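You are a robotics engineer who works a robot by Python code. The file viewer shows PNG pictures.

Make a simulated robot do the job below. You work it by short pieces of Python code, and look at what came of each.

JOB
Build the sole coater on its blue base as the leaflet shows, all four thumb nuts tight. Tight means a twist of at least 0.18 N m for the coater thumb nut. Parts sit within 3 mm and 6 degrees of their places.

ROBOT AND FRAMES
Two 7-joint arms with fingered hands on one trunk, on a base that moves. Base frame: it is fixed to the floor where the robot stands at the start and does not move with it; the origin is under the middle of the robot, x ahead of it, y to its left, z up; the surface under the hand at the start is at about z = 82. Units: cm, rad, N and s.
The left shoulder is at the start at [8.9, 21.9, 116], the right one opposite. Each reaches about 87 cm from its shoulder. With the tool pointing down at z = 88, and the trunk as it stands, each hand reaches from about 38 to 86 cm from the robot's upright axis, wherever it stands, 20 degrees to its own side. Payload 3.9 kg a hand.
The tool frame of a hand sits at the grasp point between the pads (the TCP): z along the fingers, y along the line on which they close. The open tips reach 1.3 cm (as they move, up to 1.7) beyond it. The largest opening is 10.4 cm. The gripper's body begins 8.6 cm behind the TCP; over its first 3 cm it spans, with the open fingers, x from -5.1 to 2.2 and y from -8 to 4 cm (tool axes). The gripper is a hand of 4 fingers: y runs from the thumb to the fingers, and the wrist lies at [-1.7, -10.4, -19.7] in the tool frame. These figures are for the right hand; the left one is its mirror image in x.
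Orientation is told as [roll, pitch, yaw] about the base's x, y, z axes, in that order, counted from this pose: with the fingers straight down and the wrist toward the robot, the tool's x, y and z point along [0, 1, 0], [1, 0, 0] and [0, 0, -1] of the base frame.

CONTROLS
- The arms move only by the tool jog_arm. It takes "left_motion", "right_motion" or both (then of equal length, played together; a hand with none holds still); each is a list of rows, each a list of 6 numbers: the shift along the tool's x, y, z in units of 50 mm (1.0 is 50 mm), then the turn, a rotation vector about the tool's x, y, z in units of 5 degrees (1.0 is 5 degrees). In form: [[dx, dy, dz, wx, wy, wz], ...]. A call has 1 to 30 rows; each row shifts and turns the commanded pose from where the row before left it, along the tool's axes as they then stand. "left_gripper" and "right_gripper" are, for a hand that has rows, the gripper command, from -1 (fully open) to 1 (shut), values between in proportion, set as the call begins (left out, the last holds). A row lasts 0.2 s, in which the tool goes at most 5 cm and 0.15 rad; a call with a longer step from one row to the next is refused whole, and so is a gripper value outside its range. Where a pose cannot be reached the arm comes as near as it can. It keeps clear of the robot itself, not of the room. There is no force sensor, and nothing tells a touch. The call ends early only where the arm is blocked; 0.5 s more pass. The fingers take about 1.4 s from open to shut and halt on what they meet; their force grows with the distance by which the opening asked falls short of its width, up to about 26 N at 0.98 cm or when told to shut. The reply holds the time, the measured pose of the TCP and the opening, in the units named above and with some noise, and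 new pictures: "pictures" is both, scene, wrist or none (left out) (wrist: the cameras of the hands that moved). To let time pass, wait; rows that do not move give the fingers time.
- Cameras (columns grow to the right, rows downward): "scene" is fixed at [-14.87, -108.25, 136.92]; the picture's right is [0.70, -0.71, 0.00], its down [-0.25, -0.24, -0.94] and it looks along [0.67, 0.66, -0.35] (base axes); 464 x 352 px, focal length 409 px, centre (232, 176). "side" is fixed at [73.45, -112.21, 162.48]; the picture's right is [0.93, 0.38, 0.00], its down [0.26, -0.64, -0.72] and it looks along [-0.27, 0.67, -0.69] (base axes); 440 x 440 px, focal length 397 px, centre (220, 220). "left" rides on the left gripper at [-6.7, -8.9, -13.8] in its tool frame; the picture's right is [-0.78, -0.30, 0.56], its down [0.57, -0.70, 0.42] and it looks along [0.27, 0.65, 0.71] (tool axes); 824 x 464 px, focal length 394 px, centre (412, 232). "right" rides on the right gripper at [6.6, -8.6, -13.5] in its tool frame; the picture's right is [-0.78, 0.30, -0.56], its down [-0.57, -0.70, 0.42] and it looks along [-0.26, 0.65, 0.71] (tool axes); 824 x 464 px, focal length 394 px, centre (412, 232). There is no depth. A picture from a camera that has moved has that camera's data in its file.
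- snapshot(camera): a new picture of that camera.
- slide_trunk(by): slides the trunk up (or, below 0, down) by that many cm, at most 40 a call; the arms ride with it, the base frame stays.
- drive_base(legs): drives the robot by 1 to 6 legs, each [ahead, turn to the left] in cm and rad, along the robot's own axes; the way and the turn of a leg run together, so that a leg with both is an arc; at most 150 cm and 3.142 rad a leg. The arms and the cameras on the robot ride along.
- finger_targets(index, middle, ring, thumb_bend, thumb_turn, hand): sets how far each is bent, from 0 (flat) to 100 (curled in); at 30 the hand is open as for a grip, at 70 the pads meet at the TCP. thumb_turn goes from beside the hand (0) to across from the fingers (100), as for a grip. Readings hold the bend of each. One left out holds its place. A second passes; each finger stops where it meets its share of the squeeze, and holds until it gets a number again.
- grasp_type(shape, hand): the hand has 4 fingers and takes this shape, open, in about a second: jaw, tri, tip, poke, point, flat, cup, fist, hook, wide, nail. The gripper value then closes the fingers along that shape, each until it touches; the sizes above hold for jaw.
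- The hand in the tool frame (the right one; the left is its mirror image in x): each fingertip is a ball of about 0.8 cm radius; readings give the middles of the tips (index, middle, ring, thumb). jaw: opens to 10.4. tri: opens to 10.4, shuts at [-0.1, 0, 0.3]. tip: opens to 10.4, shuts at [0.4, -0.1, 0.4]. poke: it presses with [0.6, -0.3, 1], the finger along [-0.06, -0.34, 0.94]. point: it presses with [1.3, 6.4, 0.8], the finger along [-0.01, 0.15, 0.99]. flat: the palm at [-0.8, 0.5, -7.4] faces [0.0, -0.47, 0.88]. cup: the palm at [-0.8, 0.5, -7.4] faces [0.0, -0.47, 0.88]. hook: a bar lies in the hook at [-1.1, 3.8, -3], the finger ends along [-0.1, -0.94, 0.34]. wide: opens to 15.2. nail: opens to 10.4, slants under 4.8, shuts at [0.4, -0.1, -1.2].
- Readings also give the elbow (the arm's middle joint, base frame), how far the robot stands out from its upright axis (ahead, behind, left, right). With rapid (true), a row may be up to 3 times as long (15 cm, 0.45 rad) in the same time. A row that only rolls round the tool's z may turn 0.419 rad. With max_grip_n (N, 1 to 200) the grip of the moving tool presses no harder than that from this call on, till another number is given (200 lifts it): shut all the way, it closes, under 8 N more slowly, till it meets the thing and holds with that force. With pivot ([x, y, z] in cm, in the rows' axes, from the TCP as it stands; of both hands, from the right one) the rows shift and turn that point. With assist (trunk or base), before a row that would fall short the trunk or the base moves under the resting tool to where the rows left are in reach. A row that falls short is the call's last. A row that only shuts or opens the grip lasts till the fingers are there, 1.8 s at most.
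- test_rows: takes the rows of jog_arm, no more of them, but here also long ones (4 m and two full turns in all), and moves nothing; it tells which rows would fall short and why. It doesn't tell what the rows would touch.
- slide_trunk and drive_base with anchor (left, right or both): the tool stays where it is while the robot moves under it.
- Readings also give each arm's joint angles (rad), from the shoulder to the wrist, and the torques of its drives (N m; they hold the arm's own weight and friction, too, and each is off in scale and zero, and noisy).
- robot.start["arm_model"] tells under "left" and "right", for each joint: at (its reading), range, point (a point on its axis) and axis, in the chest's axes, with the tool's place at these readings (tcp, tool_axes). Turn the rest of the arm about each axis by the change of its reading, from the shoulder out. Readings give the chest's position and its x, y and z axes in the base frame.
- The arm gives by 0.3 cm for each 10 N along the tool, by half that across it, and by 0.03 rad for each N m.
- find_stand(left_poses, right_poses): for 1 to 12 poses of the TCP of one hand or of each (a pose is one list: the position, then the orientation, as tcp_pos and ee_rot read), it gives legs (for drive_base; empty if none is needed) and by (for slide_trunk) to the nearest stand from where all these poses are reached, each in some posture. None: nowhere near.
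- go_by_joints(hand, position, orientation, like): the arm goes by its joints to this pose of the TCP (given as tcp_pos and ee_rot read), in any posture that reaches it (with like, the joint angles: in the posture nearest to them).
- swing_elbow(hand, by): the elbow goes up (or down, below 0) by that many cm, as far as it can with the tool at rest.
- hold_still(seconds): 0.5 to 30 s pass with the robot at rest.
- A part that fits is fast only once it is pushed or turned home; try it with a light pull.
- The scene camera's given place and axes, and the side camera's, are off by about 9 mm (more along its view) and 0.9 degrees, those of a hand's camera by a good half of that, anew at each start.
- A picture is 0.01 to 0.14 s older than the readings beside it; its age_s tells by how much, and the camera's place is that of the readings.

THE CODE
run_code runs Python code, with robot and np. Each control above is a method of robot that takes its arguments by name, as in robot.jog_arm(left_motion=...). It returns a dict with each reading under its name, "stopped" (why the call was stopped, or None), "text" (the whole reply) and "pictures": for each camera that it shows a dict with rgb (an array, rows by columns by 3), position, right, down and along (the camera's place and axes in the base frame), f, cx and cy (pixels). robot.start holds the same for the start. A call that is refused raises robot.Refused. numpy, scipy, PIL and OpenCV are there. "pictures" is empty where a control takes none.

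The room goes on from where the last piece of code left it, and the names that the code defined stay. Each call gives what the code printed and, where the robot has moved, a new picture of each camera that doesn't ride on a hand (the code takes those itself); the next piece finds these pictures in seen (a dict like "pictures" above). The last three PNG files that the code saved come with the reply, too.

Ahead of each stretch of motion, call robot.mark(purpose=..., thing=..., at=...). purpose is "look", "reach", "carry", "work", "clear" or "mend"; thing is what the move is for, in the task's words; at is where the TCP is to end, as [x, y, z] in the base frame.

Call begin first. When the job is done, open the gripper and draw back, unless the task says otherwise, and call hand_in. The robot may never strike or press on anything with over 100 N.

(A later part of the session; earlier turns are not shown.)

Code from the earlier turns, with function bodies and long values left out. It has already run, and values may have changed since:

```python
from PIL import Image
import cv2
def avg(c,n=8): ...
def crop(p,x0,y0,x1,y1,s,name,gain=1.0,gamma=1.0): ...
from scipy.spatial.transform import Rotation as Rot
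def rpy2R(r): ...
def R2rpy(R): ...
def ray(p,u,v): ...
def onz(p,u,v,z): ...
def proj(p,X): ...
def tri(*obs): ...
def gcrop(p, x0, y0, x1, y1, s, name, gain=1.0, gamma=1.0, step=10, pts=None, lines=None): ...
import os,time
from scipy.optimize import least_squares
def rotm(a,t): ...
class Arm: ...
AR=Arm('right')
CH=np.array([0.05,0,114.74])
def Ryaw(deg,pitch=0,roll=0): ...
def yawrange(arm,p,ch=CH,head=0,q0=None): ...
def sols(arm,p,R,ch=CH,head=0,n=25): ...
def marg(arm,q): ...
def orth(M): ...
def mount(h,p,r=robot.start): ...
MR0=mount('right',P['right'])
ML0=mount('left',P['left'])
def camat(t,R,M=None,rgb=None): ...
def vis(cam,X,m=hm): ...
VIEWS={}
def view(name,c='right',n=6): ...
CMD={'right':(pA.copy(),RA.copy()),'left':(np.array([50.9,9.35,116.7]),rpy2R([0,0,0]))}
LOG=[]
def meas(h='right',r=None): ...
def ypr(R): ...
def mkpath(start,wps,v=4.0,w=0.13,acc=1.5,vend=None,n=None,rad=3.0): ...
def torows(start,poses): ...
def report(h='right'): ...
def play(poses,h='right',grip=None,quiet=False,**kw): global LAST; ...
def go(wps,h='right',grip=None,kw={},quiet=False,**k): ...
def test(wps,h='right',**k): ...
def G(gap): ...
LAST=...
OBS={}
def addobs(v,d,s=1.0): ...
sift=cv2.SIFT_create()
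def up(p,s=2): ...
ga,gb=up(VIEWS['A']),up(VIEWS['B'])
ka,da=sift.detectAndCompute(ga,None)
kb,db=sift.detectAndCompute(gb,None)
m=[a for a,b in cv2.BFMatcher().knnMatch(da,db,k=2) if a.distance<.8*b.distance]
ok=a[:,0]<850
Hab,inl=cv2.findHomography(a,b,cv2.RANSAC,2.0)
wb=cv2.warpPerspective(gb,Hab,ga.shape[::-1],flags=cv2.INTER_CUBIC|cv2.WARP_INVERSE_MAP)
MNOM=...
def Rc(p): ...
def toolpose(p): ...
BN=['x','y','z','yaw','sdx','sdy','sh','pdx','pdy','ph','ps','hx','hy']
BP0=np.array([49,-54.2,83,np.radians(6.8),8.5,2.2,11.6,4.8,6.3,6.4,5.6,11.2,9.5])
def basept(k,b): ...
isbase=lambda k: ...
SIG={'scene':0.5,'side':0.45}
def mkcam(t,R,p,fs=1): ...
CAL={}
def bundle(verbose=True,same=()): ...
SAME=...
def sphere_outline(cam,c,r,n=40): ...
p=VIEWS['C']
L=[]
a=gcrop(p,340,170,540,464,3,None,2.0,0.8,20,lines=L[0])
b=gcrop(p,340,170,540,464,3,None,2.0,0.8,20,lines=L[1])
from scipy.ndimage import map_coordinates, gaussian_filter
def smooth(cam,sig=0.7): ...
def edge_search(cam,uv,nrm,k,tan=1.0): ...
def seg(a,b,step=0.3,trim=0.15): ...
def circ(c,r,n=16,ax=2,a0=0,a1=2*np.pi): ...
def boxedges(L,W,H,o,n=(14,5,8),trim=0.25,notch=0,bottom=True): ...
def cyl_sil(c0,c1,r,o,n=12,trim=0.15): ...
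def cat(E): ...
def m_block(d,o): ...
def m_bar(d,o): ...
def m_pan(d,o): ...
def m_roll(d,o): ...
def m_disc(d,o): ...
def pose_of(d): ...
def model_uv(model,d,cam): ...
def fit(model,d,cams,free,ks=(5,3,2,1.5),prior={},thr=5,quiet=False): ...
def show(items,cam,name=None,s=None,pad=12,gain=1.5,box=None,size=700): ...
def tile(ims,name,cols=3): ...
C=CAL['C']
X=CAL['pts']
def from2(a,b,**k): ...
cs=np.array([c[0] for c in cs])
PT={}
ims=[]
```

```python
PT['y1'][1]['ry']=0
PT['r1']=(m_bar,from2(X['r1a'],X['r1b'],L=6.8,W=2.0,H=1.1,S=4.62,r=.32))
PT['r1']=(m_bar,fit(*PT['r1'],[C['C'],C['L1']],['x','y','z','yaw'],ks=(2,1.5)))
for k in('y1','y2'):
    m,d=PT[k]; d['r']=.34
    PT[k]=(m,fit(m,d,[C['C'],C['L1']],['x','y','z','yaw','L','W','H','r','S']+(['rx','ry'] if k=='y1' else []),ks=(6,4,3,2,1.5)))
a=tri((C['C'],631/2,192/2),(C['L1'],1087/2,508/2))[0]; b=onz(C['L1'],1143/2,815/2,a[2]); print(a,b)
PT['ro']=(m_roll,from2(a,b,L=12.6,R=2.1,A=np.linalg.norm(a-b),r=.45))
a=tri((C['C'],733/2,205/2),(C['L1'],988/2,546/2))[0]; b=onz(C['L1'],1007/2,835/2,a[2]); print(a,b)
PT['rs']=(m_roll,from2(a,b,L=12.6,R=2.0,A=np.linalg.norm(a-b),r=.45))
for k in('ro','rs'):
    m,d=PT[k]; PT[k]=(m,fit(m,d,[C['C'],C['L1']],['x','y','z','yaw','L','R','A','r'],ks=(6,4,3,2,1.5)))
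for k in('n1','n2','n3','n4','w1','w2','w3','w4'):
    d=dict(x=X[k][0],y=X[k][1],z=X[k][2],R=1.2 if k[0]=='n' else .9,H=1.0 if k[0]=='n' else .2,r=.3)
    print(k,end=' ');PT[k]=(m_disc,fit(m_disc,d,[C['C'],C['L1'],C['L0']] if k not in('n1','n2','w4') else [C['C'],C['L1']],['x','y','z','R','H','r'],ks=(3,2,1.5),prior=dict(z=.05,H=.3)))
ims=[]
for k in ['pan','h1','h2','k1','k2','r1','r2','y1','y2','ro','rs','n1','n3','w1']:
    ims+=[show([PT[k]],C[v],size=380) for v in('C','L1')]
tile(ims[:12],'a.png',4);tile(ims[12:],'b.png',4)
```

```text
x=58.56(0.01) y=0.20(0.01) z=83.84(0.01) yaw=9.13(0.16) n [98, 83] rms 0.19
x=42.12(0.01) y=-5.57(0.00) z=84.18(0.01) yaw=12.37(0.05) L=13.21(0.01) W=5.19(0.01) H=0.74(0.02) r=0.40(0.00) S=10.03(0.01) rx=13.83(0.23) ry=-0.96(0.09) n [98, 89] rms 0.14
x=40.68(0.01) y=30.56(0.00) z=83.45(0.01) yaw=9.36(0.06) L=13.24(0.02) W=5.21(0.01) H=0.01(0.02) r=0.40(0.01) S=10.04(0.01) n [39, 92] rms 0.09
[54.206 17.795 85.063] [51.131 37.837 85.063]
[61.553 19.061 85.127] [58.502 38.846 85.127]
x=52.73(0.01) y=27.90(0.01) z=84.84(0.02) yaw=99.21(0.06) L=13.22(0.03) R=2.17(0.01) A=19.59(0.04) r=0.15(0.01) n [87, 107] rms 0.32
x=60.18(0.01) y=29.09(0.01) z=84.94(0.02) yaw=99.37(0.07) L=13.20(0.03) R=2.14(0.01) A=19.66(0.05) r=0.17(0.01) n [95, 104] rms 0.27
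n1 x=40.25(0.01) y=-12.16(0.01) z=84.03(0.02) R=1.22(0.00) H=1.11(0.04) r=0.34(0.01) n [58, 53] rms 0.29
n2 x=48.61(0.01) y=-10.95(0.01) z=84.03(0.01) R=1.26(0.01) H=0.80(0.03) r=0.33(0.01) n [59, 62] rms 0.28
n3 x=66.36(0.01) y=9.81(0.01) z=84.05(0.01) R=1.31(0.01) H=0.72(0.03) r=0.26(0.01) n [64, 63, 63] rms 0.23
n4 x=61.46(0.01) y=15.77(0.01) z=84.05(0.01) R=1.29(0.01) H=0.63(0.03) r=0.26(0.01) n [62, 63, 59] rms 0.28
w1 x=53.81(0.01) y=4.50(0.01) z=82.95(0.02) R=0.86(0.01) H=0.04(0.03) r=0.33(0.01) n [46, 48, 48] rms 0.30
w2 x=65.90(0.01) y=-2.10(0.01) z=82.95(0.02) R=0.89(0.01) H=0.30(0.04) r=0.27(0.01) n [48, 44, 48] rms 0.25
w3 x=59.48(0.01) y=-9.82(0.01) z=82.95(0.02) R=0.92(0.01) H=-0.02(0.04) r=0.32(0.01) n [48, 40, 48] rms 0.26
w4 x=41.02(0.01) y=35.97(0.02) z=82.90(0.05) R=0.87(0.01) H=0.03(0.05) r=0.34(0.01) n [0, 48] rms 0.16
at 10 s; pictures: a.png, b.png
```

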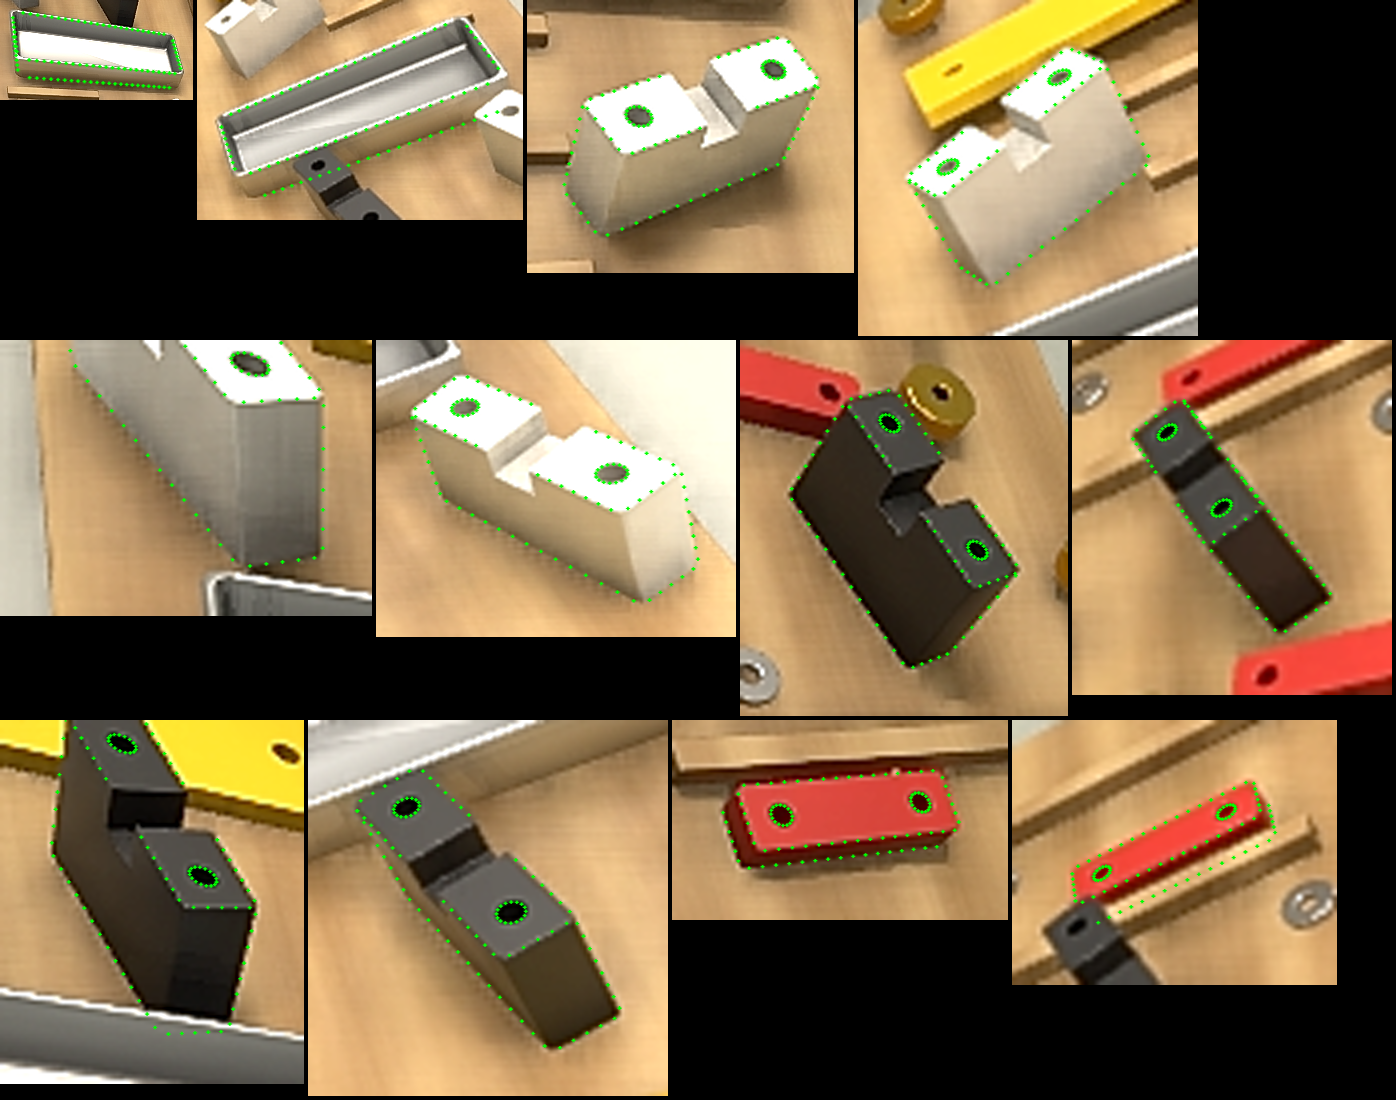

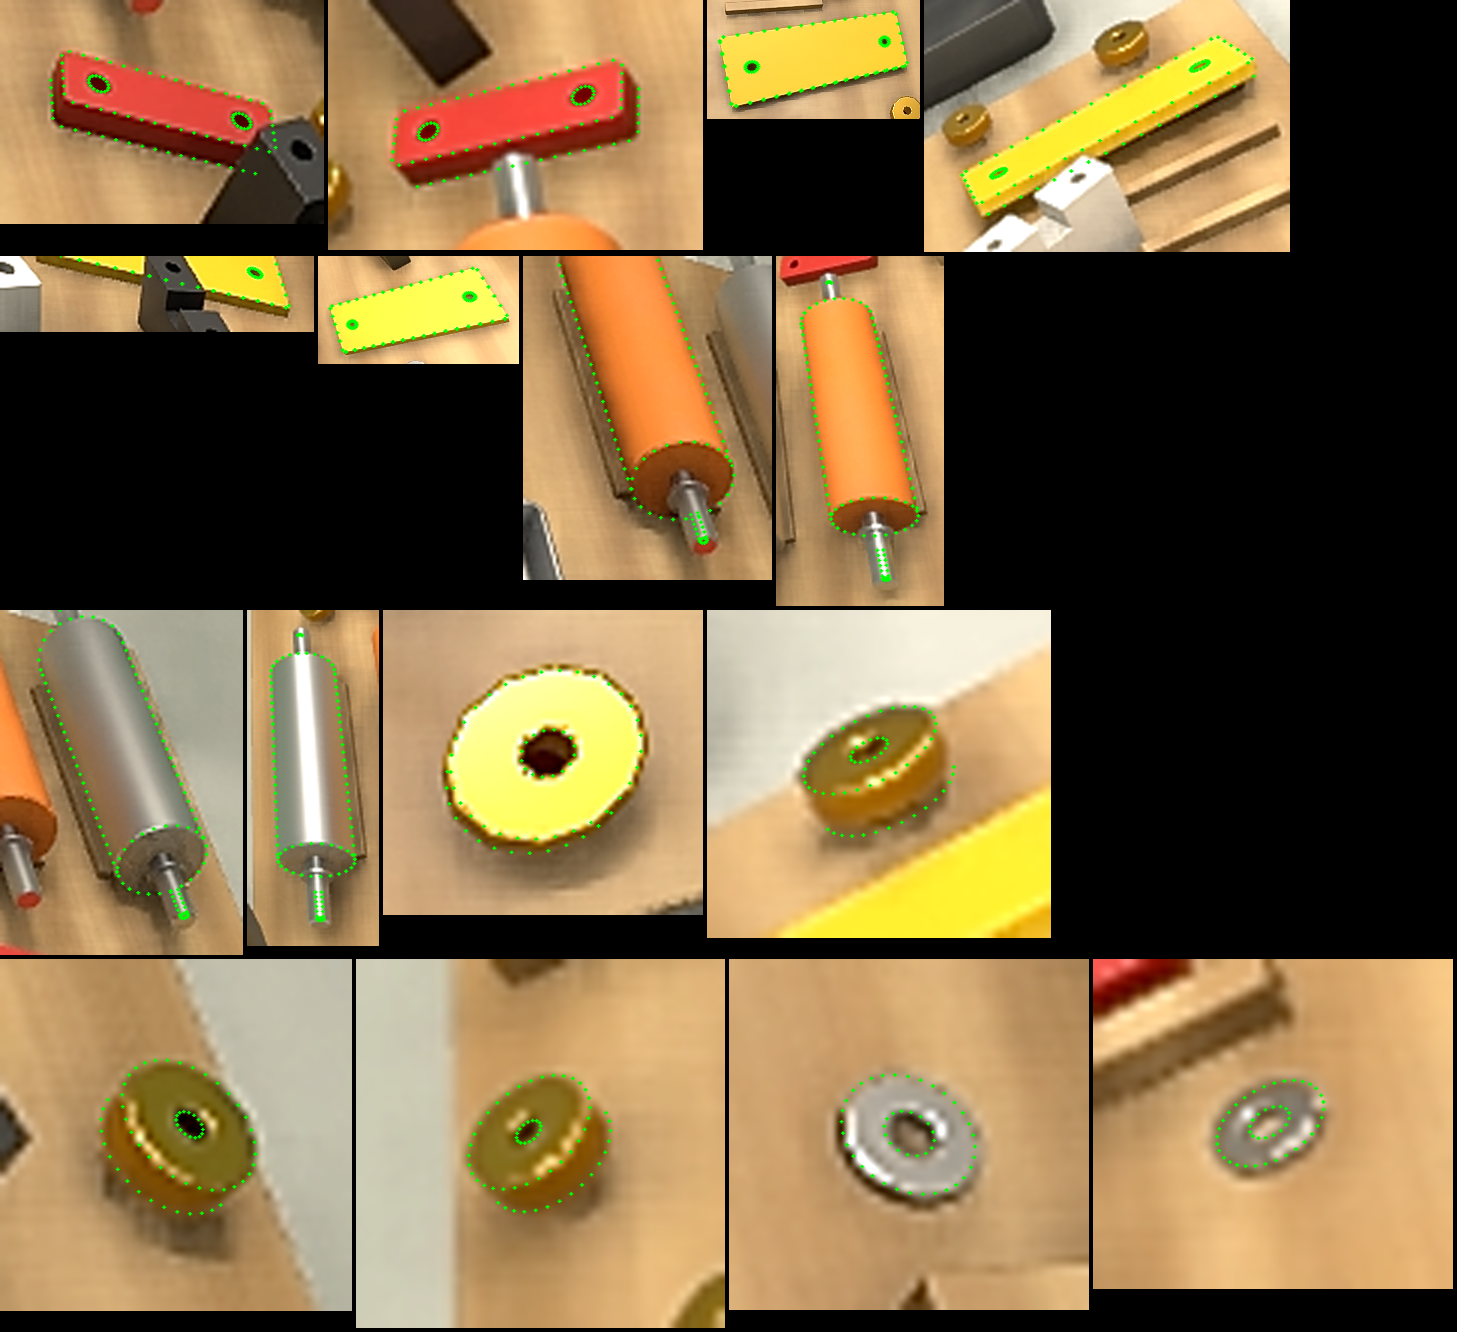

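```python
def act(fn,h='right',**k):
    global LAST
    LAST=getattr(robot,fn)(**k); LOG.append((dict(CMD),{a:b for a,b in LAST.items() if a!='pictures'})); return LAST
def tips(): return np.array(LAST['right_fingertips'])
def u2(deg): return np.array([np.cos(np.radians(deg)),np.sin(np.radians(deg)),0])
robot.mark(purpose="reach",thing="pan",at=[39.3,13.4,84.6])
act('grasp_type',shape='tri',hand='right')
print(LAST['right_bend'],tips(),LAST['right_finger_gap'])
d=PT['pan'][1]; pc=np.array([d['x'],d['y'],0])-1.7*u2(d['yaw'])
wR=[(pc+[0,0,93],Ryaw(d['yaw']+90))]
test(wR+[(pc+[0,0,84.5],Ryaw(d['yaw']+90))])
test(wR+[((47.8,-52.7,100),Ryaw(97)),((47.8,-52.7,85.2),Ryaw(97))])
```

```text
[32.0, 30.0, 92.0, 36.0, 98.0] [[ 1.26  5.83  0.21]
 [-1.11  6.    0.35]
 [-3.02 -0.69 -4.84]
 [ 0.02 -6.05  0.14]] 9.3
right hand would fall short: row 5, 6, 7, 8, 9, 10, 11, 12 (row 5: joint 1, 2 at its end (1 is at the shoulder); short by 0.8 cm and 0.017 rad; another posture of the arm reaches the last pose; with assist the robot looks for a place from which the rows are in reach)
right fingertips at the last pose, as now bent (base frame): [[37.2, 18.9, 84.3], [39.4, 19.5, 84.1], [42.3, 13.2, 89.4], [40.2, 7.5, 84.4]]
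right hand would fall short: row 3, 4, 5, 6, 7, 13, 14, 15, 16 (row 3: joint 1, 2 at its end (1 is at the shoulder); short by 4.5 cm and 0.105 rad; another posture of the arm reaches the last pose; with assist the robot looks for a place from which the rows are in reach)
right fingertips at the last pose, as now bent (base frame): [[45.9, -47.1, 85.0], [48.1, -46.6, 84.8], [50.8, -53.0, 90.1], [48.5, -58.7, 85.1]]
at 11 s; pictures: scene, side
```

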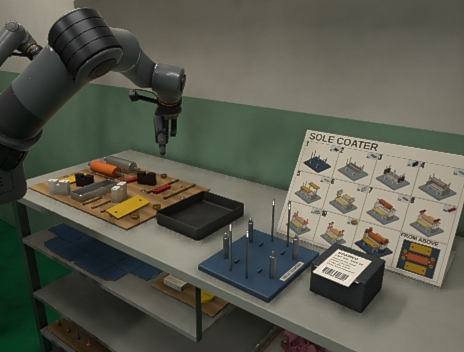

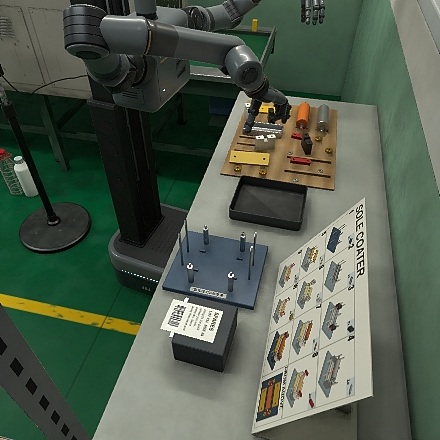

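```python
def simq(q,poses,ch=None,arm=AR):
    ch=np.array(LAST['chest position']) if ch is None else ch
    Q=[];E=[]
    for p,R in poses:
        q,e=arm.ik(p-ch,R,q,30); Q.append(q);E.append(e)
    return np.array(Q),np.array(E)
qB=np.array([-0.54,1.4,0.66,2.12,0.94,-1.36,0.62])
Q,E=simq(qB,mkpath((np.array([45,-56,103.]),Ryaw(-22,-2,-15)),[((49,-15,104),Ryaw(55,0,3))],n=40))
print(Q[-1],LAST['right_joint angles'],LAST['right_elbow'])
qC=np.array(LAST['right_joint angles'])
def swivel(q,n=40,step=0.08,arm=AR):
    p,R=arm.fk(q); out=[]
    for sg in(1,-1):
        qq=q.copy();prev=None;L=[]
        for i in range(n):
            t,Rc_,Pj,A=arm.fk(qq,True); J=np.r_[np.cross(A,t-Pj).T/20,A.T]; nv=np.linalg.svd(J)[2][-1]
            if prev is None:
                nv*=sg*np.sign(arm.fk(qq+.01*nv,True)[2][3][2]-Pj[3][2])
            elif nv@prev<0: nv=-nv
            prev=nv; q2=qq+step*nv
            if marg(arm,q2)<.04: break
            qq,e=arm.ik(p,R,q2); L.append(qq)
        out.append(L)
    return out[1][::-1]+[q]+out[0]
for q in swivel(qC,60)[::5]: print(q.round(2),(AR.fk(q,True)[2][3]+CH).round(),round(marg(AR,q),2))
```

```text
[-0.575  2.37   0.773  2.096  2.459 -0.644 -0.316] [-0.614, 2.347, 0.815, 2.1, 2.414, -0.656, -0.29] [16.42, -42.63, 133.07]
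[-1.1   2.23  1.32  2.11  2.12 -0.78 -0.13] [ 17. -45. 128.] 0.05
[-0.84  2.27  1.05  2.11  2.24 -0.72 -0.19] [ 17. -44. 131.] 0.3
[-0.61  2.35  0.82  2.1   2.41 -0.66 -0.29] [ 16. -42. 133.] 0.22
[-0.45  2.46  0.63  2.08  2.65 -0.6  -0.45] [ 16. -40. 136.] 0.1
at 11 s; pictures: none, as the robot has not moved
```

```python
def bestq(p,R,ch,q0=None,n=6):
    best=None
    seeds=[np.array(s,float) for s in ([0.9,0.6,-0.9,1.8,1.2,-1.2,0],[0,1.1,0.2,1.8,1.2,-1.3,0],[0.5,1.2,-.6,1.4,2.1,-1.5,-1.5],[0,0.8,0.4,1.9,0.3,-1.5,1.2])] if q0 is None else [q0]
    for s in seeds:
        q,e=AR.ik(np.array(p,float)-ch,R,s,80)
        if e>1e-3 or q[5]>0 or q[1]>1.87: continue
        for qq in swivel(q,14,0.15):
            sc=min(marg(AR,qq),(1.87-qq[1])*.8,-qq[5]*.8)
            if best is None or sc>best[0]: best=(sc,qq)
        if best[0]>.3: break
    return best
JOB=dict(pan=((39.3,13.4,84.5),99),panP=((47.8,-52.7,85),97),panP2=((51,-52.3,85),-83),k1=((58.4,8.9,86),27),k2=((41.6,22,86),24),near=((40.8,-53.6,87),7),nearU=((40.8,-53.6,101),7),far=((58.2,-51.5,87),7),farU=((58.2,-51.5,101),7),rs=((60.2,29.1,85),9),rP=((49.5,-52.5,92),97),rP2=((49.5,-52.5,92),-83),y1=((42,-5.6,84),102),y2=((40.7,30.6,84),99),yP=((50.3,-59.1,89.5),97),yP2=((50.3,-59.1,89.5),-83),h1=((44.6,3.9,86),122),h2=((32.6,21.7,86),34),r1=((58.6,.2,84),99),w4=((41,36,84),60),n3=((66.4,9.8,84),30))
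t0=time.time()
for k,(p,y) in JOB.items():
    o=[]
    for dz in(0,8,15):
        b=bestq(p,Ryaw(y),CH+[0,0,dz]); o.append('-' if b is None else f'{b[0]:.2f} {b[1].round(1)}')
    print(k,' | '.join(o))
print(time.time()-t0)
```

```text
pan 0.54 [ 0.6  0.2 -0.9  2.   0.9 -1.5 -0.4] | 0.67 [ 0.5  0.3 -1.   1.8  0.9 -1.3 -0.5] | 0.75 [ 0.6  0.4 -1.2  1.7  1.  -1.  -0.5]
panP 0.36 [ 0.7  1.4 -0.8  1.1  2.2 -1.6 -1.9] | 0.48 [ 0.8  1.3 -1.1  0.9  2.3 -1.5 -2.1] | 0.43 [ 0.8  1.  -0.9  0.5  2.1 -1.6 -2.2]
panP2 0.39 [ 0.3  1.3 -0.5  1.8  0.7 -1.6  1.9] | 0.51 [ 0.3  0.1  0.4  1.5 -0.6 -1.5  1.1] | 0.61 [ 0.3  1.1 -0.7  1.5  0.5 -1.4  2. ]
k1 0.81 [ 1.   0.5 -1.2  1.7  0.6 -1.2  1. ] | 0.83 [ 0.9  0.4 -1.3  1.6  0.5 -1.   1. ] | 0.73 [ 0.8  0.3 -1.3  1.4  0.4 -0.9  1. ]
k2 0.64 [ 1.6  0.2 -1.7  1.9  0.8 -1.2  1.8] | 0.56 [ 1.3  0.2 -1.7  1.7  0.5 -1.2  1.7] | 0.49 [ 1.1  0.1 -1.8  1.5  0.4 -1.2  1.7]
near 0.48 [-0.2  0.6  0.7  2.   1.  -1.5 -0.4] | 0.59 [-0.2  0.5  0.6  1.9  0.9 -1.4 -0.5] | 0.71 [-0.4  0.8  0.3  1.8  1.1 -0.9 -0.3]
nearU 0.45 [-0.6  1.2  0.9  2.1  1.5 -1.3 -0.1] | 0.44 [-0.7  1.2  0.7  2.1  1.4 -1.1 -0.1] | 0.49 [-0.2  0.6  0.6  2.   1.  -1.5 -0.4]
far 0.73 [ 0.2  1.   0.1  1.6  1.  -1.2 -0.1] | 0.87 [ 0.2  0.8  0.1  1.5  0.9 -1.1 -0.3] | 0.87 [ 0.2  0.6  0.2  1.3  0.7 -1.1 -0.5]
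farU 0.57 [ 0.3  1.1  0.2  1.6  1.2 -1.4 -0. ] | 0.65 [ 0.2  1.1  0.1  1.6  1.1 -1.3 -0.1] | 0.75 [ 0.2  0.9  0.2  1.6  0.9 -1.3 -0.2]
rs 0.06 [ 1.7 -0.3 -1.8  0.6  1.3 -0.9  1.4] | - | -
rP 0.31 [ 1.4  1.5 -1.6  1.   2.5 -1.6 -2. ] | 0.40 [ 0.9  1.4 -1.1  1.   2.3 -1.6 -2. ] | 0.47 [ 1.   1.2 -1.3  0.7  2.4 -1.5 -2.1]
rP2 0.30 [ 0.2  1.5 -0.3  2.   0.8 -1.7  1.9] | 0.40 [ 0.2  1.4 -0.5  1.9  0.7 -1.6  2. ] | 0.50 [ 0.3  0.1  0.4  1.6 -0.5 -1.5  1. ]
y1 0.37 [ 1.8  1.1 -2.   2.1  2.3 -0.5 -1. ] | 0.49 [ 0.3  0.6 -0.6  2.   1.2 -1.5 -0.9] | 0.65 [ 0.2  0.5 -0.6  1.9  1.1 -1.4 -1. ]
y2 0.46 [ 1.6  0.1 -1.6  1.4  1.7 -0.6 -0.2] | 0.36 [ 1.4 -0.  -1.6  1.2  1.6 -0.6 -0.3] | 0.22 [ 1.2 -0.2 -1.6  1.   1.5 -0.6 -0.5]
yP - | - | -
yP2 0.40 [ 0.1  1.3 -0.2  1.7  0.7 -1.6  1.7] | 0.52 [ 0.4  0.2  0.6  1.4 -0.6 -1.5  0.9] | 0.63 [ 0.3  0.3  0.4  1.3 -0.4 -1.4  1.1]
h1 0.68 [ 1.4  0.8 -1.5  1.8  2.1 -0.9 -1.1] | 0.77 [ 1.1  0.7 -1.3  1.7  1.8 -1.  -1.1] | 0.88 [ 0.9  0.5 -1.2  1.6  1.6 -1.1 -1.1]
h2 0.48 [ 1.2  0.2 -1.5  2.   0.5 -1.5  1.5] | 0.56 [ 1.2  0.2 -1.7  1.9  0.4 -1.3  1.7] | 0.52 [ 1.   0.1 -1.8  1.7  0.2 -1.3  1.6]
r1 0.88 [ 1.2  0.7 -1.1  1.4  1.8 -1.1 -0.9] | 0.88 [ 1.   0.5 -1.   1.3  1.6 -1.1 -1. ] | 0.80 [ 1.   0.4 -1.2  1.   1.7 -1.  -1.2]
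w4 0.28 [ 1.6 -0.1 -1.7  1.3  1.  -0.7  1. ] | 0.17 [ 1.4 -0.2 -1.7  1.1  0.8 -0.7  1. ] | 0.03 [ 1.1 -0.4 -1.7  0.8  0.7 -0.6  0.8]
n3 0.76 [ 1.2  0.4 -1.2  1.3  0.8 -1.   0.7] | 0.65 [ 1.1  0.3 -1.3  1.1  0.7 -0.8  0.7] | 0.51 [ 1.   0.1 -1.3  0.8  0.7 -0.7  0.7]
2.5115344524383545
at 11 s; pictures: none, as the robot has not moved
```

```python
res_={}
for head in(0,10,20):
  for dz in(0,6):
    Rh=Rot.from_euler('z',head,degrees=True).as_matrix()
    o={}
    for k,(p,y) in JOB.items():
        b=bestq(Rh.T@np.array(p,float),Ryaw(y-head),CH+[0,0,dz]); o[k]=0 if b is None else round(float(b[0]),2)
    print(head,dz,o)
d=PT['rs'][1]
for dz in (0,):
    print(robot.find_stand(right_poses=[[60.2,29.1,85,0,0,np.radians(9)],[41,36,84,0,0,1.0],[50.3,-59.1,89.5,0,0,np.radians(-83)],[40.8,-53.6,101,0,0,.12]])['text'])
```

```text
0 0 {'pan': 0.54, 'panP': 0.36, 'panP2': 0.39, 'k1': 0.81, 'k2': 0.64, 'near': 0.48, 'nearU': 0.45, 'far': 0.73, 'farU': 0.57, 'rs': 0.06, 'rP': 0.31, 'rP2': 0.3, 'y1': 0.37, 'y2': 0.46, 'yP': 0, 'yP2': 0.4, 'h1': 0.68, 'h2': 0.48, 'r1': 0.88, 'w4': 0.28, 'n3': 0.76}
0 6 {'pan': 0.63, 'panP': 0.44, 'panP2': 0.48, 'k1': 0.85, 'k2': 0.58, 'near': 0.55, 'nearU': 0.44, 'far': 0.84, 'farU': 0.62, 'rs': 0, 'rP': 0.38, 'rP2': 0.37, 'y1': 0.45, 'y2': 0.39, 'yP': 0, 'yP2': 0.48, 'h1': 0.74, 'h2': 0.57, 'r1': 0.87, 'w4': 0.2, 'n3': 0.68}
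10 0 {'pan': 0.41, 'panP': 0.32, 'panP2': 0.4, 'k1': 0.66, 'k2': 0.53, 'near': 0.45, 'nearU': 0.42, 'far': 0.74, 'farU': 0.56, 'rs': 0.47, 'rP': 0.24, 'rP2': 0.33, 'y1': 0.23, 'y2': 0.68, 'yP': 0.08, 'yP2': 0.54, 'h1': 0.52, 'h2': 0.38, 'r1': 0.81, 'w4': 0.52, 'n3': 0.89}
10 6 {'pan': 0.51, 'panP': 0.39, 'panP2': 0.46, 'k1': 0.76, 'k2': 0.63, 'near': 0.52, 'nearU': 0.4, 'far': 0.83, 'farU': 0.63, 'rs': 0.37, 'rP': 0.31, 'rP2': 0.38, 'y1': 0.33, 'y2': 0.61, 'yP': 0, 'yP2': 0.5, 'h1': 0.58, 'h2': 0.48, 'r1': 0.85, 'w4': 0.45, 'n3': 0.81}
20 0 {'pan': 0.29, 'panP': 0.31, 'panP2': 0.48, 'k1': 0.53, 'k2': 0.4, 'near': 0.45, 'nearU': 0.4, 'far': 0.75, 'farU': 0.58, 'rs': 0.78, 'rP': 0.24, 'rP2': 0.54, 'y1': 0.12, 'y2': 0.76, 'yP': 0.09, 'yP2': 0.69, 'h1': 0.38, 'h2': 0.31, 'r1': 0.7, 'w4': 0.75, 'n3': 0.82}
20 6 {'pan': 0.39, 'panP': 0.37, 'panP2': 0.51, 'k1': 0.65, 'k2': 0.5, 'near': 0.53, 'nearU': 0.41, 'far': 0.82, 'farU': 0.66, 'rs': 0.7, 'rP': 0.29, 'rP2': 0.47, 'y1': 0.23, 'y2': 0.76, 'yP': 0, 'yP2': 0.63, 'h1': 0.45, 'h2': 0.44, 'r1': 0.79, 'w4': 0.68, 'n3': 0.89}
legs: [[0.0, -1.571], [-7.5, 0.0], [0.0, 1.833]]
by: -10.0
at 13 s; pictures: scene, side
```

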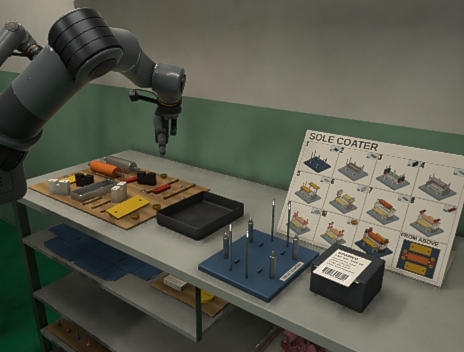

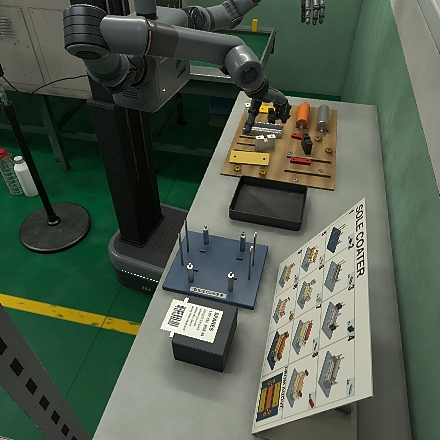

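```python
a=onz(C['L1'],1275/2,0,82.2);b=onz(C['L1'],1648/2,345/2,82.2); e=(b-a)/np.linalg.norm(b-a); print(a,b,'dist',abs(np.cross(e,-a)[2]),np.degrees(np.arctan2(e[1],e[0])))
print([onz(C['side'],*uv,z).round() for uv,z in [((108,262),12),((150,298),12),((168,205),22),((188,212),22),((112,238),22)]])
robot.mark(purpose="reach",thing="pan",at=[39.3,13.4,84.6])
r=act('drive_base',legs=[[0,0.21]],anchor='left'); print(r['stopped'],r['robot x, y, heading'],r['left_tcp_pos'],r['right_tcp_pos'])
if not r['stopped']:
    r=act('slide_trunk',by=6,anchor='left'); print(r['text'])
```

```text
[ 35.413 -46.117  82.2  ] [25.828 13.975 82.2  ] dist 27.70712812449106 99.0624910478582
[array([-24., -16.,  12.]), array([  6., -27.,  12.]), array([-10.,  23.,  22.]), array([ 3., 22., 22.]), array([-24.,  -9.,  22.])]
None [-0.15, -0.17, 0.217] [45.82, 44.23, 114.0] [51.06, -4.43, 103.95]
time_s: 17.5
left_tcp_pos: [45.87, 44.21, 113.78]
left_ee_rot: [-0.002, -0.261, -1.131]
left_finger_gap: 10.38
left_shape: jaw
left_bend: [30.0, 30.0, 30.0, 30.0, 98.0]
left_fingertips: [[-1.21, 5.9, 0.3], [1.07, 5.9, 0.39], [3.49, 5.98, -0.06], [0.01, -5.98, 0.05]]
left_joint angles: [0.593, 1.169, 0.065, 1.585, 2.033, -1.682, -0.838]
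left_joint torques: [13.25, 9.75, 11.4, 3.02, 0.62, 0.86, -0.15]
left_elbow: [10.72, 50.69, 114.42]
right_tcp_pos: [51.07, -4.37, 109.96]
right_ee_rot: [0.052, 0.0, 1.17]
right_finger_gap: 9.43
right_shape: tri
right_bend: [31.0, 30.0, 95.0, 35.0, 98.0]
right_fingertips: [[1.18, 5.82, 0.2], [-1.11, 6.0, 0.35], [-3.02, -0.73, -5.42], [-0.01, -6.07, 0.12]]
right_joint angles: [-0.613, 2.346, 0.815, 2.1, 2.41, -0.66, -0.284]
right_joint torques: [11.46, 1.29, 8.41, -4.57, -0.46, 0.75, 0.12]
right_elbow: [24.75, -37.98, 138.97]
trunk travel left (down, up): [-66.0, 28.0]
robot x, y, heading: [-0.15, -0.17, 0.217]
stands out: [60.0, 24.2, 54.5, 50.5]
chest position: [0.04, -0.04, 120.73]
chest axes: [[0.9774, 0.2114, -0.0002], [-0.2114, 0.9774, -0.0001], [0.0002, 0.0001, 1.0]]
at 18 s; pictures: scene, side
```

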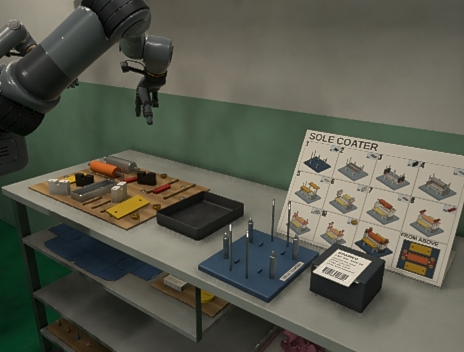

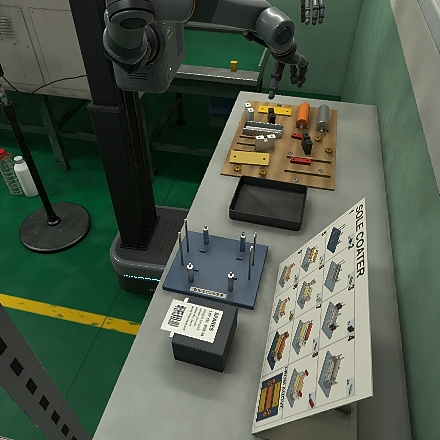

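```python
def chest(): return np.array(LAST['chest position']),orth(np.array(LAST['chest axes']).T)
def simq(q,poses):
    ch,Rh=chest();Q=[];E=[]
    for p,R in poses:
        q,e=AR.ik(Rh.T@(p-ch),Rh.T@R,q,30); Q.append(q);E.append(e)
    return np.array(Q),np.array(E)
def fkw(q,full=False):
    ch,Rh=chest(); t,R,Pj,A=AR.fk(q,True); return (Rh@t+ch,Rh@R,Pj@Rh.T+ch) if full else (Rh@t+ch,Rh@R)
def qnow(): return np.array(LAST['right_joint angles'])
def simpath(q,wps,start=None):
    start=fkw(q) if start is None else start
    Q,E=simq(q,mkpath(start,wps,v=2.5,w=.08)); m=[marg(AR,x) for x in Q]
    return f'err {E.max():.3f} marg {min(m):.2f} q2max {Q[:,1].max():.2f} q6max {Q[:,5].max():.2f} end {Q[-1].round(2)} elb {fkw(Q[-1],True)[2][3].round()}',Q[-1]
def jpath(q0,q1):
    o=[]
    for s in np.linspace(0,1,9):
        t,R=fkw(q0+(q1-q0)*s); o.append(t.round().tolist())
    return o
d=PT['pan'][1]; pc=np.array([d['x'],d['y'],0])-1.7*u2(d['yaw']); Rp=Ryaw(d['yaw']+90)
ch,Rh=chest()
q,e=AR.ik(Rh.T@(pc+[0,0,94]-ch),Rh.T@Rp,np.array([.9,.6,-1.1,1.9,1.3,-1.2,-.5]))
SW=swivel(q,30,.1)
for qq in SW[::4]:
    print(qq.round(2),round(marg(AR,qq),2),fkw(qq,True)[2][3].round(),'|',simpath(qq,[(pc+[0,0,84.5],Rp),(pc+[0,0,94],Rp),((47.8,-38,101),Ryaw(97)),((47.8,-52.7,101),Ryaw(97)),((47.8,-52.7,85.2),Ryaw(97))])[0])
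print(jpath(qnow(),q))
```

```text
[ 0.18 -0.27 -0.47  2.1   0.4  -1.95 -0.74] 0.05 [ 17. -10.  94.] | err 0.000 marg 0.03 q2max 1.35 q6max -1.75 end [ 0.01  1.17  0.2   1.11  1.72 -1.8  -1.91] elb [ 20. -46. 110.]
[ 0.26 -0.03 -0.53  2.14  0.62 -1.85 -0.56] 0.16 [ 21. -15.  93.] | err 0.000 marg 0.03 q2max 1.35 q6max -1.65 end [ 0.01  1.17  0.2   1.11  1.72 -1.8  -1.91] elb [ 20. -46. 110.]
[ 0.37  0.2  -0.6   2.17  0.81 -1.7  -0.39] 0.31 [ 25. -21.  95.] | err 0.000 marg 0.03 q2max 1.35 q6max -1.51 end [ 0.01  1.17  0.2   1.11  1.72 -1.8  -1.91] elb [ 20. -46. 110.]
[ 0.49  0.43 -0.7   2.2   0.97 -1.51 -0.26] 0.32 [ 30. -26.  98.] | err 0.000 marg 0.03 q2max 1.35 q6max -1.35 end [ 0.01  1.17  0.2   1.11  1.72 -1.8  -1.91] elb [ 20. -46. 110.]
[ 0.65  0.64 -0.84  2.22  1.11 -1.3  -0.15] 0.3 [ 34. -29. 103.] | err 0.000 marg 0.04 q2max 1.35 q6max -1.17 end [ 0.01  1.17  0.19  1.11  1.73 -1.8  -1.91] elb [ 20. -46. 110.]
[ 0.85  0.81 -1.02  2.23  1.21 -1.1  -0.06] 0.28 [ 37. -31. 109.] | err 0.000 marg 0.09 q2max 2.13 q6max -0.92 end [ 0.26  1.56 -0.67  1.06  2.38 -1.5  -2.09] elb [ 23. -47. 120.]
[ 1.07  0.92 -1.23  2.25  1.29 -0.9   0.01] 0.27 [ 39. -32. 115.] | err 0.000 marg 0.08 q2max 2.06 q6max -0.80 end [ 0.63  1.62 -1.23  1.03  2.59 -1.44 -2.19] elb [ 25. -46. 122.]
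[ 1.32  0.98 -1.46  2.25  1.35 -0.71  0.06] 0.26 [ 40. -31. 121.] | err 0.000 marg 0.07 q2max 2.05 q6max -0.62 end [ 0.9   1.61 -1.62  1.    2.73 -1.42 -2.26] elb [ 27. -45. 123.]
[ 1.56  0.99 -1.7   2.26  1.4  -0.52  0.12] 0.26 [ 40. -29. 127.] | err 0.000 marg 0.03 q2max 2.06 q6max -0.45 end [ 1.08  1.59 -1.88  0.97  2.83 -1.41 -2.31] elb [ 28. -45. 124.]
[ 1.81  0.94 -1.94  2.25  1.44 -0.33  0.18] 0.26 [ 40. -27. 132.] | err 0.000 marg 0.03 q2max 2.07 q6max -0.29 end [ 1.08  1.59 -1.88  0.97  2.83 -1.41 -2.31] elb [ 28. -45. 124.]
[ 2.03  0.84 -2.16  2.25  1.47 -0.13  0.26] 0.27 [ 39. -23. 137.] | err 0.000 marg 0.03 q2max 2.08 q6max 1.60 end [ 1.2   1.54 -2.53  0.92  0.11  1.41  0.43] elb [ 28. -44. 124.]
[ 2.12  0.78 -2.28  2.24  1.27 -0.01  0.49] 0.28 [ 38. -21. 139.] | err 0.000 marg 0.03 q2max 2.08 q6max 1.60 end [ 1.2   1.54 -2.53  0.92  0.11  1.41  0.43] elb [ 28. -44. 124.]
[ 2.11  0.78 -2.32  2.21  0.97  0.03  0.75] 0.24 [ 38. -21. 138.] | err 0.000 marg 0.03 q2max 2.08 q6max 1.60 end [ 1.2   1.54 -2.53  0.92  0.11  1.41  0.43] elb [ 28. -44. 124.]
[[51.0, -4.0, 110.0], [54.0, -12.0, 110.0], [55.0, -18.0, 109.0], [55.0, -19.0, 105.0], [54.0, -17.0, 101.0], [53.0, -11.0, 97.0], [50.0, -3.0, 95.0], [46.0, 6.0, 94.0], [39.0, 13.0, 94.0]]
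at 18 s; pictures: none, as the robot has not moved
```

```python
for qq in SW[12:28:4]:
    print(qq.round(2))
    for via in [(54,-15,98),(58,-15,98)]:
        print('  97 ',simpath(qq,[(pc+[0,0,84.5],Rp),(pc+[0,0,92],Rp),(via,Ryaw(90)),((50,-42,100),Ryaw(95)),((47.8,-52.7,100),Ryaw(97)),((47.8,-52.7,85.2),Ryaw(97))])[0])
    print('  -83',simpath(qq,[(pc+[0,0,84.5],Rp),(pc+[0,0,92],Rp),((52,-15,99),Ryaw(10)),((51,-52.3,100),Ryaw(-83)),((51,-52.3,85.2),Ryaw(-83))])[0])
```

```text
[ 0.49  0.43 -0.7   2.2   0.97 -1.51 -0.26]
  97  err 0.000 marg 0.03 q2max 1.31 q6max -1.35 end [ 0.01  1.15  0.21  1.11  1.7  -1.82 -1.9 ] elb [ 20. -46. 110.]
  97  err 0.000 marg 0.03 q2max 1.31 q6max -1.35 end [ 0.01  1.15  0.22  1.11  1.7  -1.82 -1.9 ] elb [ 20. -46. 110.]
  -83 err 0.000 marg 0.03 q2max 0.91 q6max -1.35 end [-0.2   0.78  0.18  1.77  0.15 -1.67  1.56] elb [ 14. -41. 100.]
[ 0.65  0.64 -0.84  2.22  1.11 -1.3  -0.15]
  97  err 0.000 marg 0.08 q2max 1.38 q6max -1.17 end [ 0.    1.2   0.15  1.11  1.78 -1.78 -1.91] elb [ 20. -46. 111.]
  97  err 0.000 marg 0.10 q2max 1.40 q6max -1.17 end [-0.    1.21  0.14  1.11  1.79 -1.77 -1.91] elb [ 20. -46. 111.]
  -83 err 0.000 marg 0.03 q2max 0.95 q6max -1.17 end [-0.2   0.78  0.18  1.77  0.15 -1.67  1.56] elb [ 14. -41. 100.]
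[ 0.85  0.81 -1.02  2.23  1.21 -1.1  -0.06]
  97  err 0.000 marg 0.21 q2max 1.96 q6max -0.98 end [ 0.19  1.53 -0.55  1.06  2.32 -1.52 -2.06] elb [ 23. -47. 119.]
  97  err 0.000 marg 0.21 q2max 1.96 q6max -0.98 end [ 0.18  1.53 -0.53  1.06  2.31 -1.52 -2.06] elb [ 22. -47. 119.]
  -83 err 0.000 marg 0.03 q2max 1.20 q6max -0.98 end [-0.2   0.78  0.18  1.77  0.15 -1.67  1.56] elb [ 14. -41. 100.]
[ 1.07  0.92 -1.23  2.25  1.29 -0.9   0.01]
  97  err 0.000 marg 0.23 q2max 1.96 q6max -0.80 end [ 0.57  1.62 -1.13  1.04  2.56 -1.45 -2.17] elb [ 25. -46. 122.]
  97  err 0.000 marg 0.24 q2max 1.95 q6max -0.80 end [ 0.54  1.61 -1.1   1.04  2.55 -1.45 -2.17] elb [ 25. -46. 122.]
  -83 err 0.000 marg 0.03 q2max 1.31 q6max -0.80 end [-0.2   0.78  0.18  1.77  0.15 -1.67  1.56] elb [ 14. -41. 100.]
at 18 s; pictures: none, as the robot has not moved
```

```python
def gj(p,R,like):
    r=act('go_by_joints',hand='right',position=np.array(p,float).tolist(),orientation=R2rpy(R).tolist(),like=np.array(like,float).tolist())
    CMD['right']=(np.array(p,float),R); report()
def cal_cam(p):
    t,R=toolpose(p); M=CAL['M'][p['cam']]; c=mkcam(t+R@M[0],R@M[1],p); c['tool']=(t,R); return c
def save2(p,name,gain=1.3): Image.fromarray(np.clip(p['rgb']*gain,0,255).astype(np.uint8)).resize((1648,928),Image.LANCZOS).save(name)
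gj(pc+[0,0,94],Rp,SW[18])
p=view('D',n=8); save2(p,'a.png')
cD=cal_cam(p)
show([PT[k] for k in('pan','k2','h2','y2')],cD,'b.png',size=1400)
```

```text
t=23.0 right tcp [39.19 13.34 94.02] ypr [98.8  0.2  0.2] err [-0.08 -0.04  0.02] rerr [-0.26  0.19 -0.  ] gap 9.43 stop None q [ 0.75  0.73 -0.92  2.22  1.16 -1.2  -0.1 ] ch 120.76
at 23 s; pictures: scene, side, a.png, b.png
```

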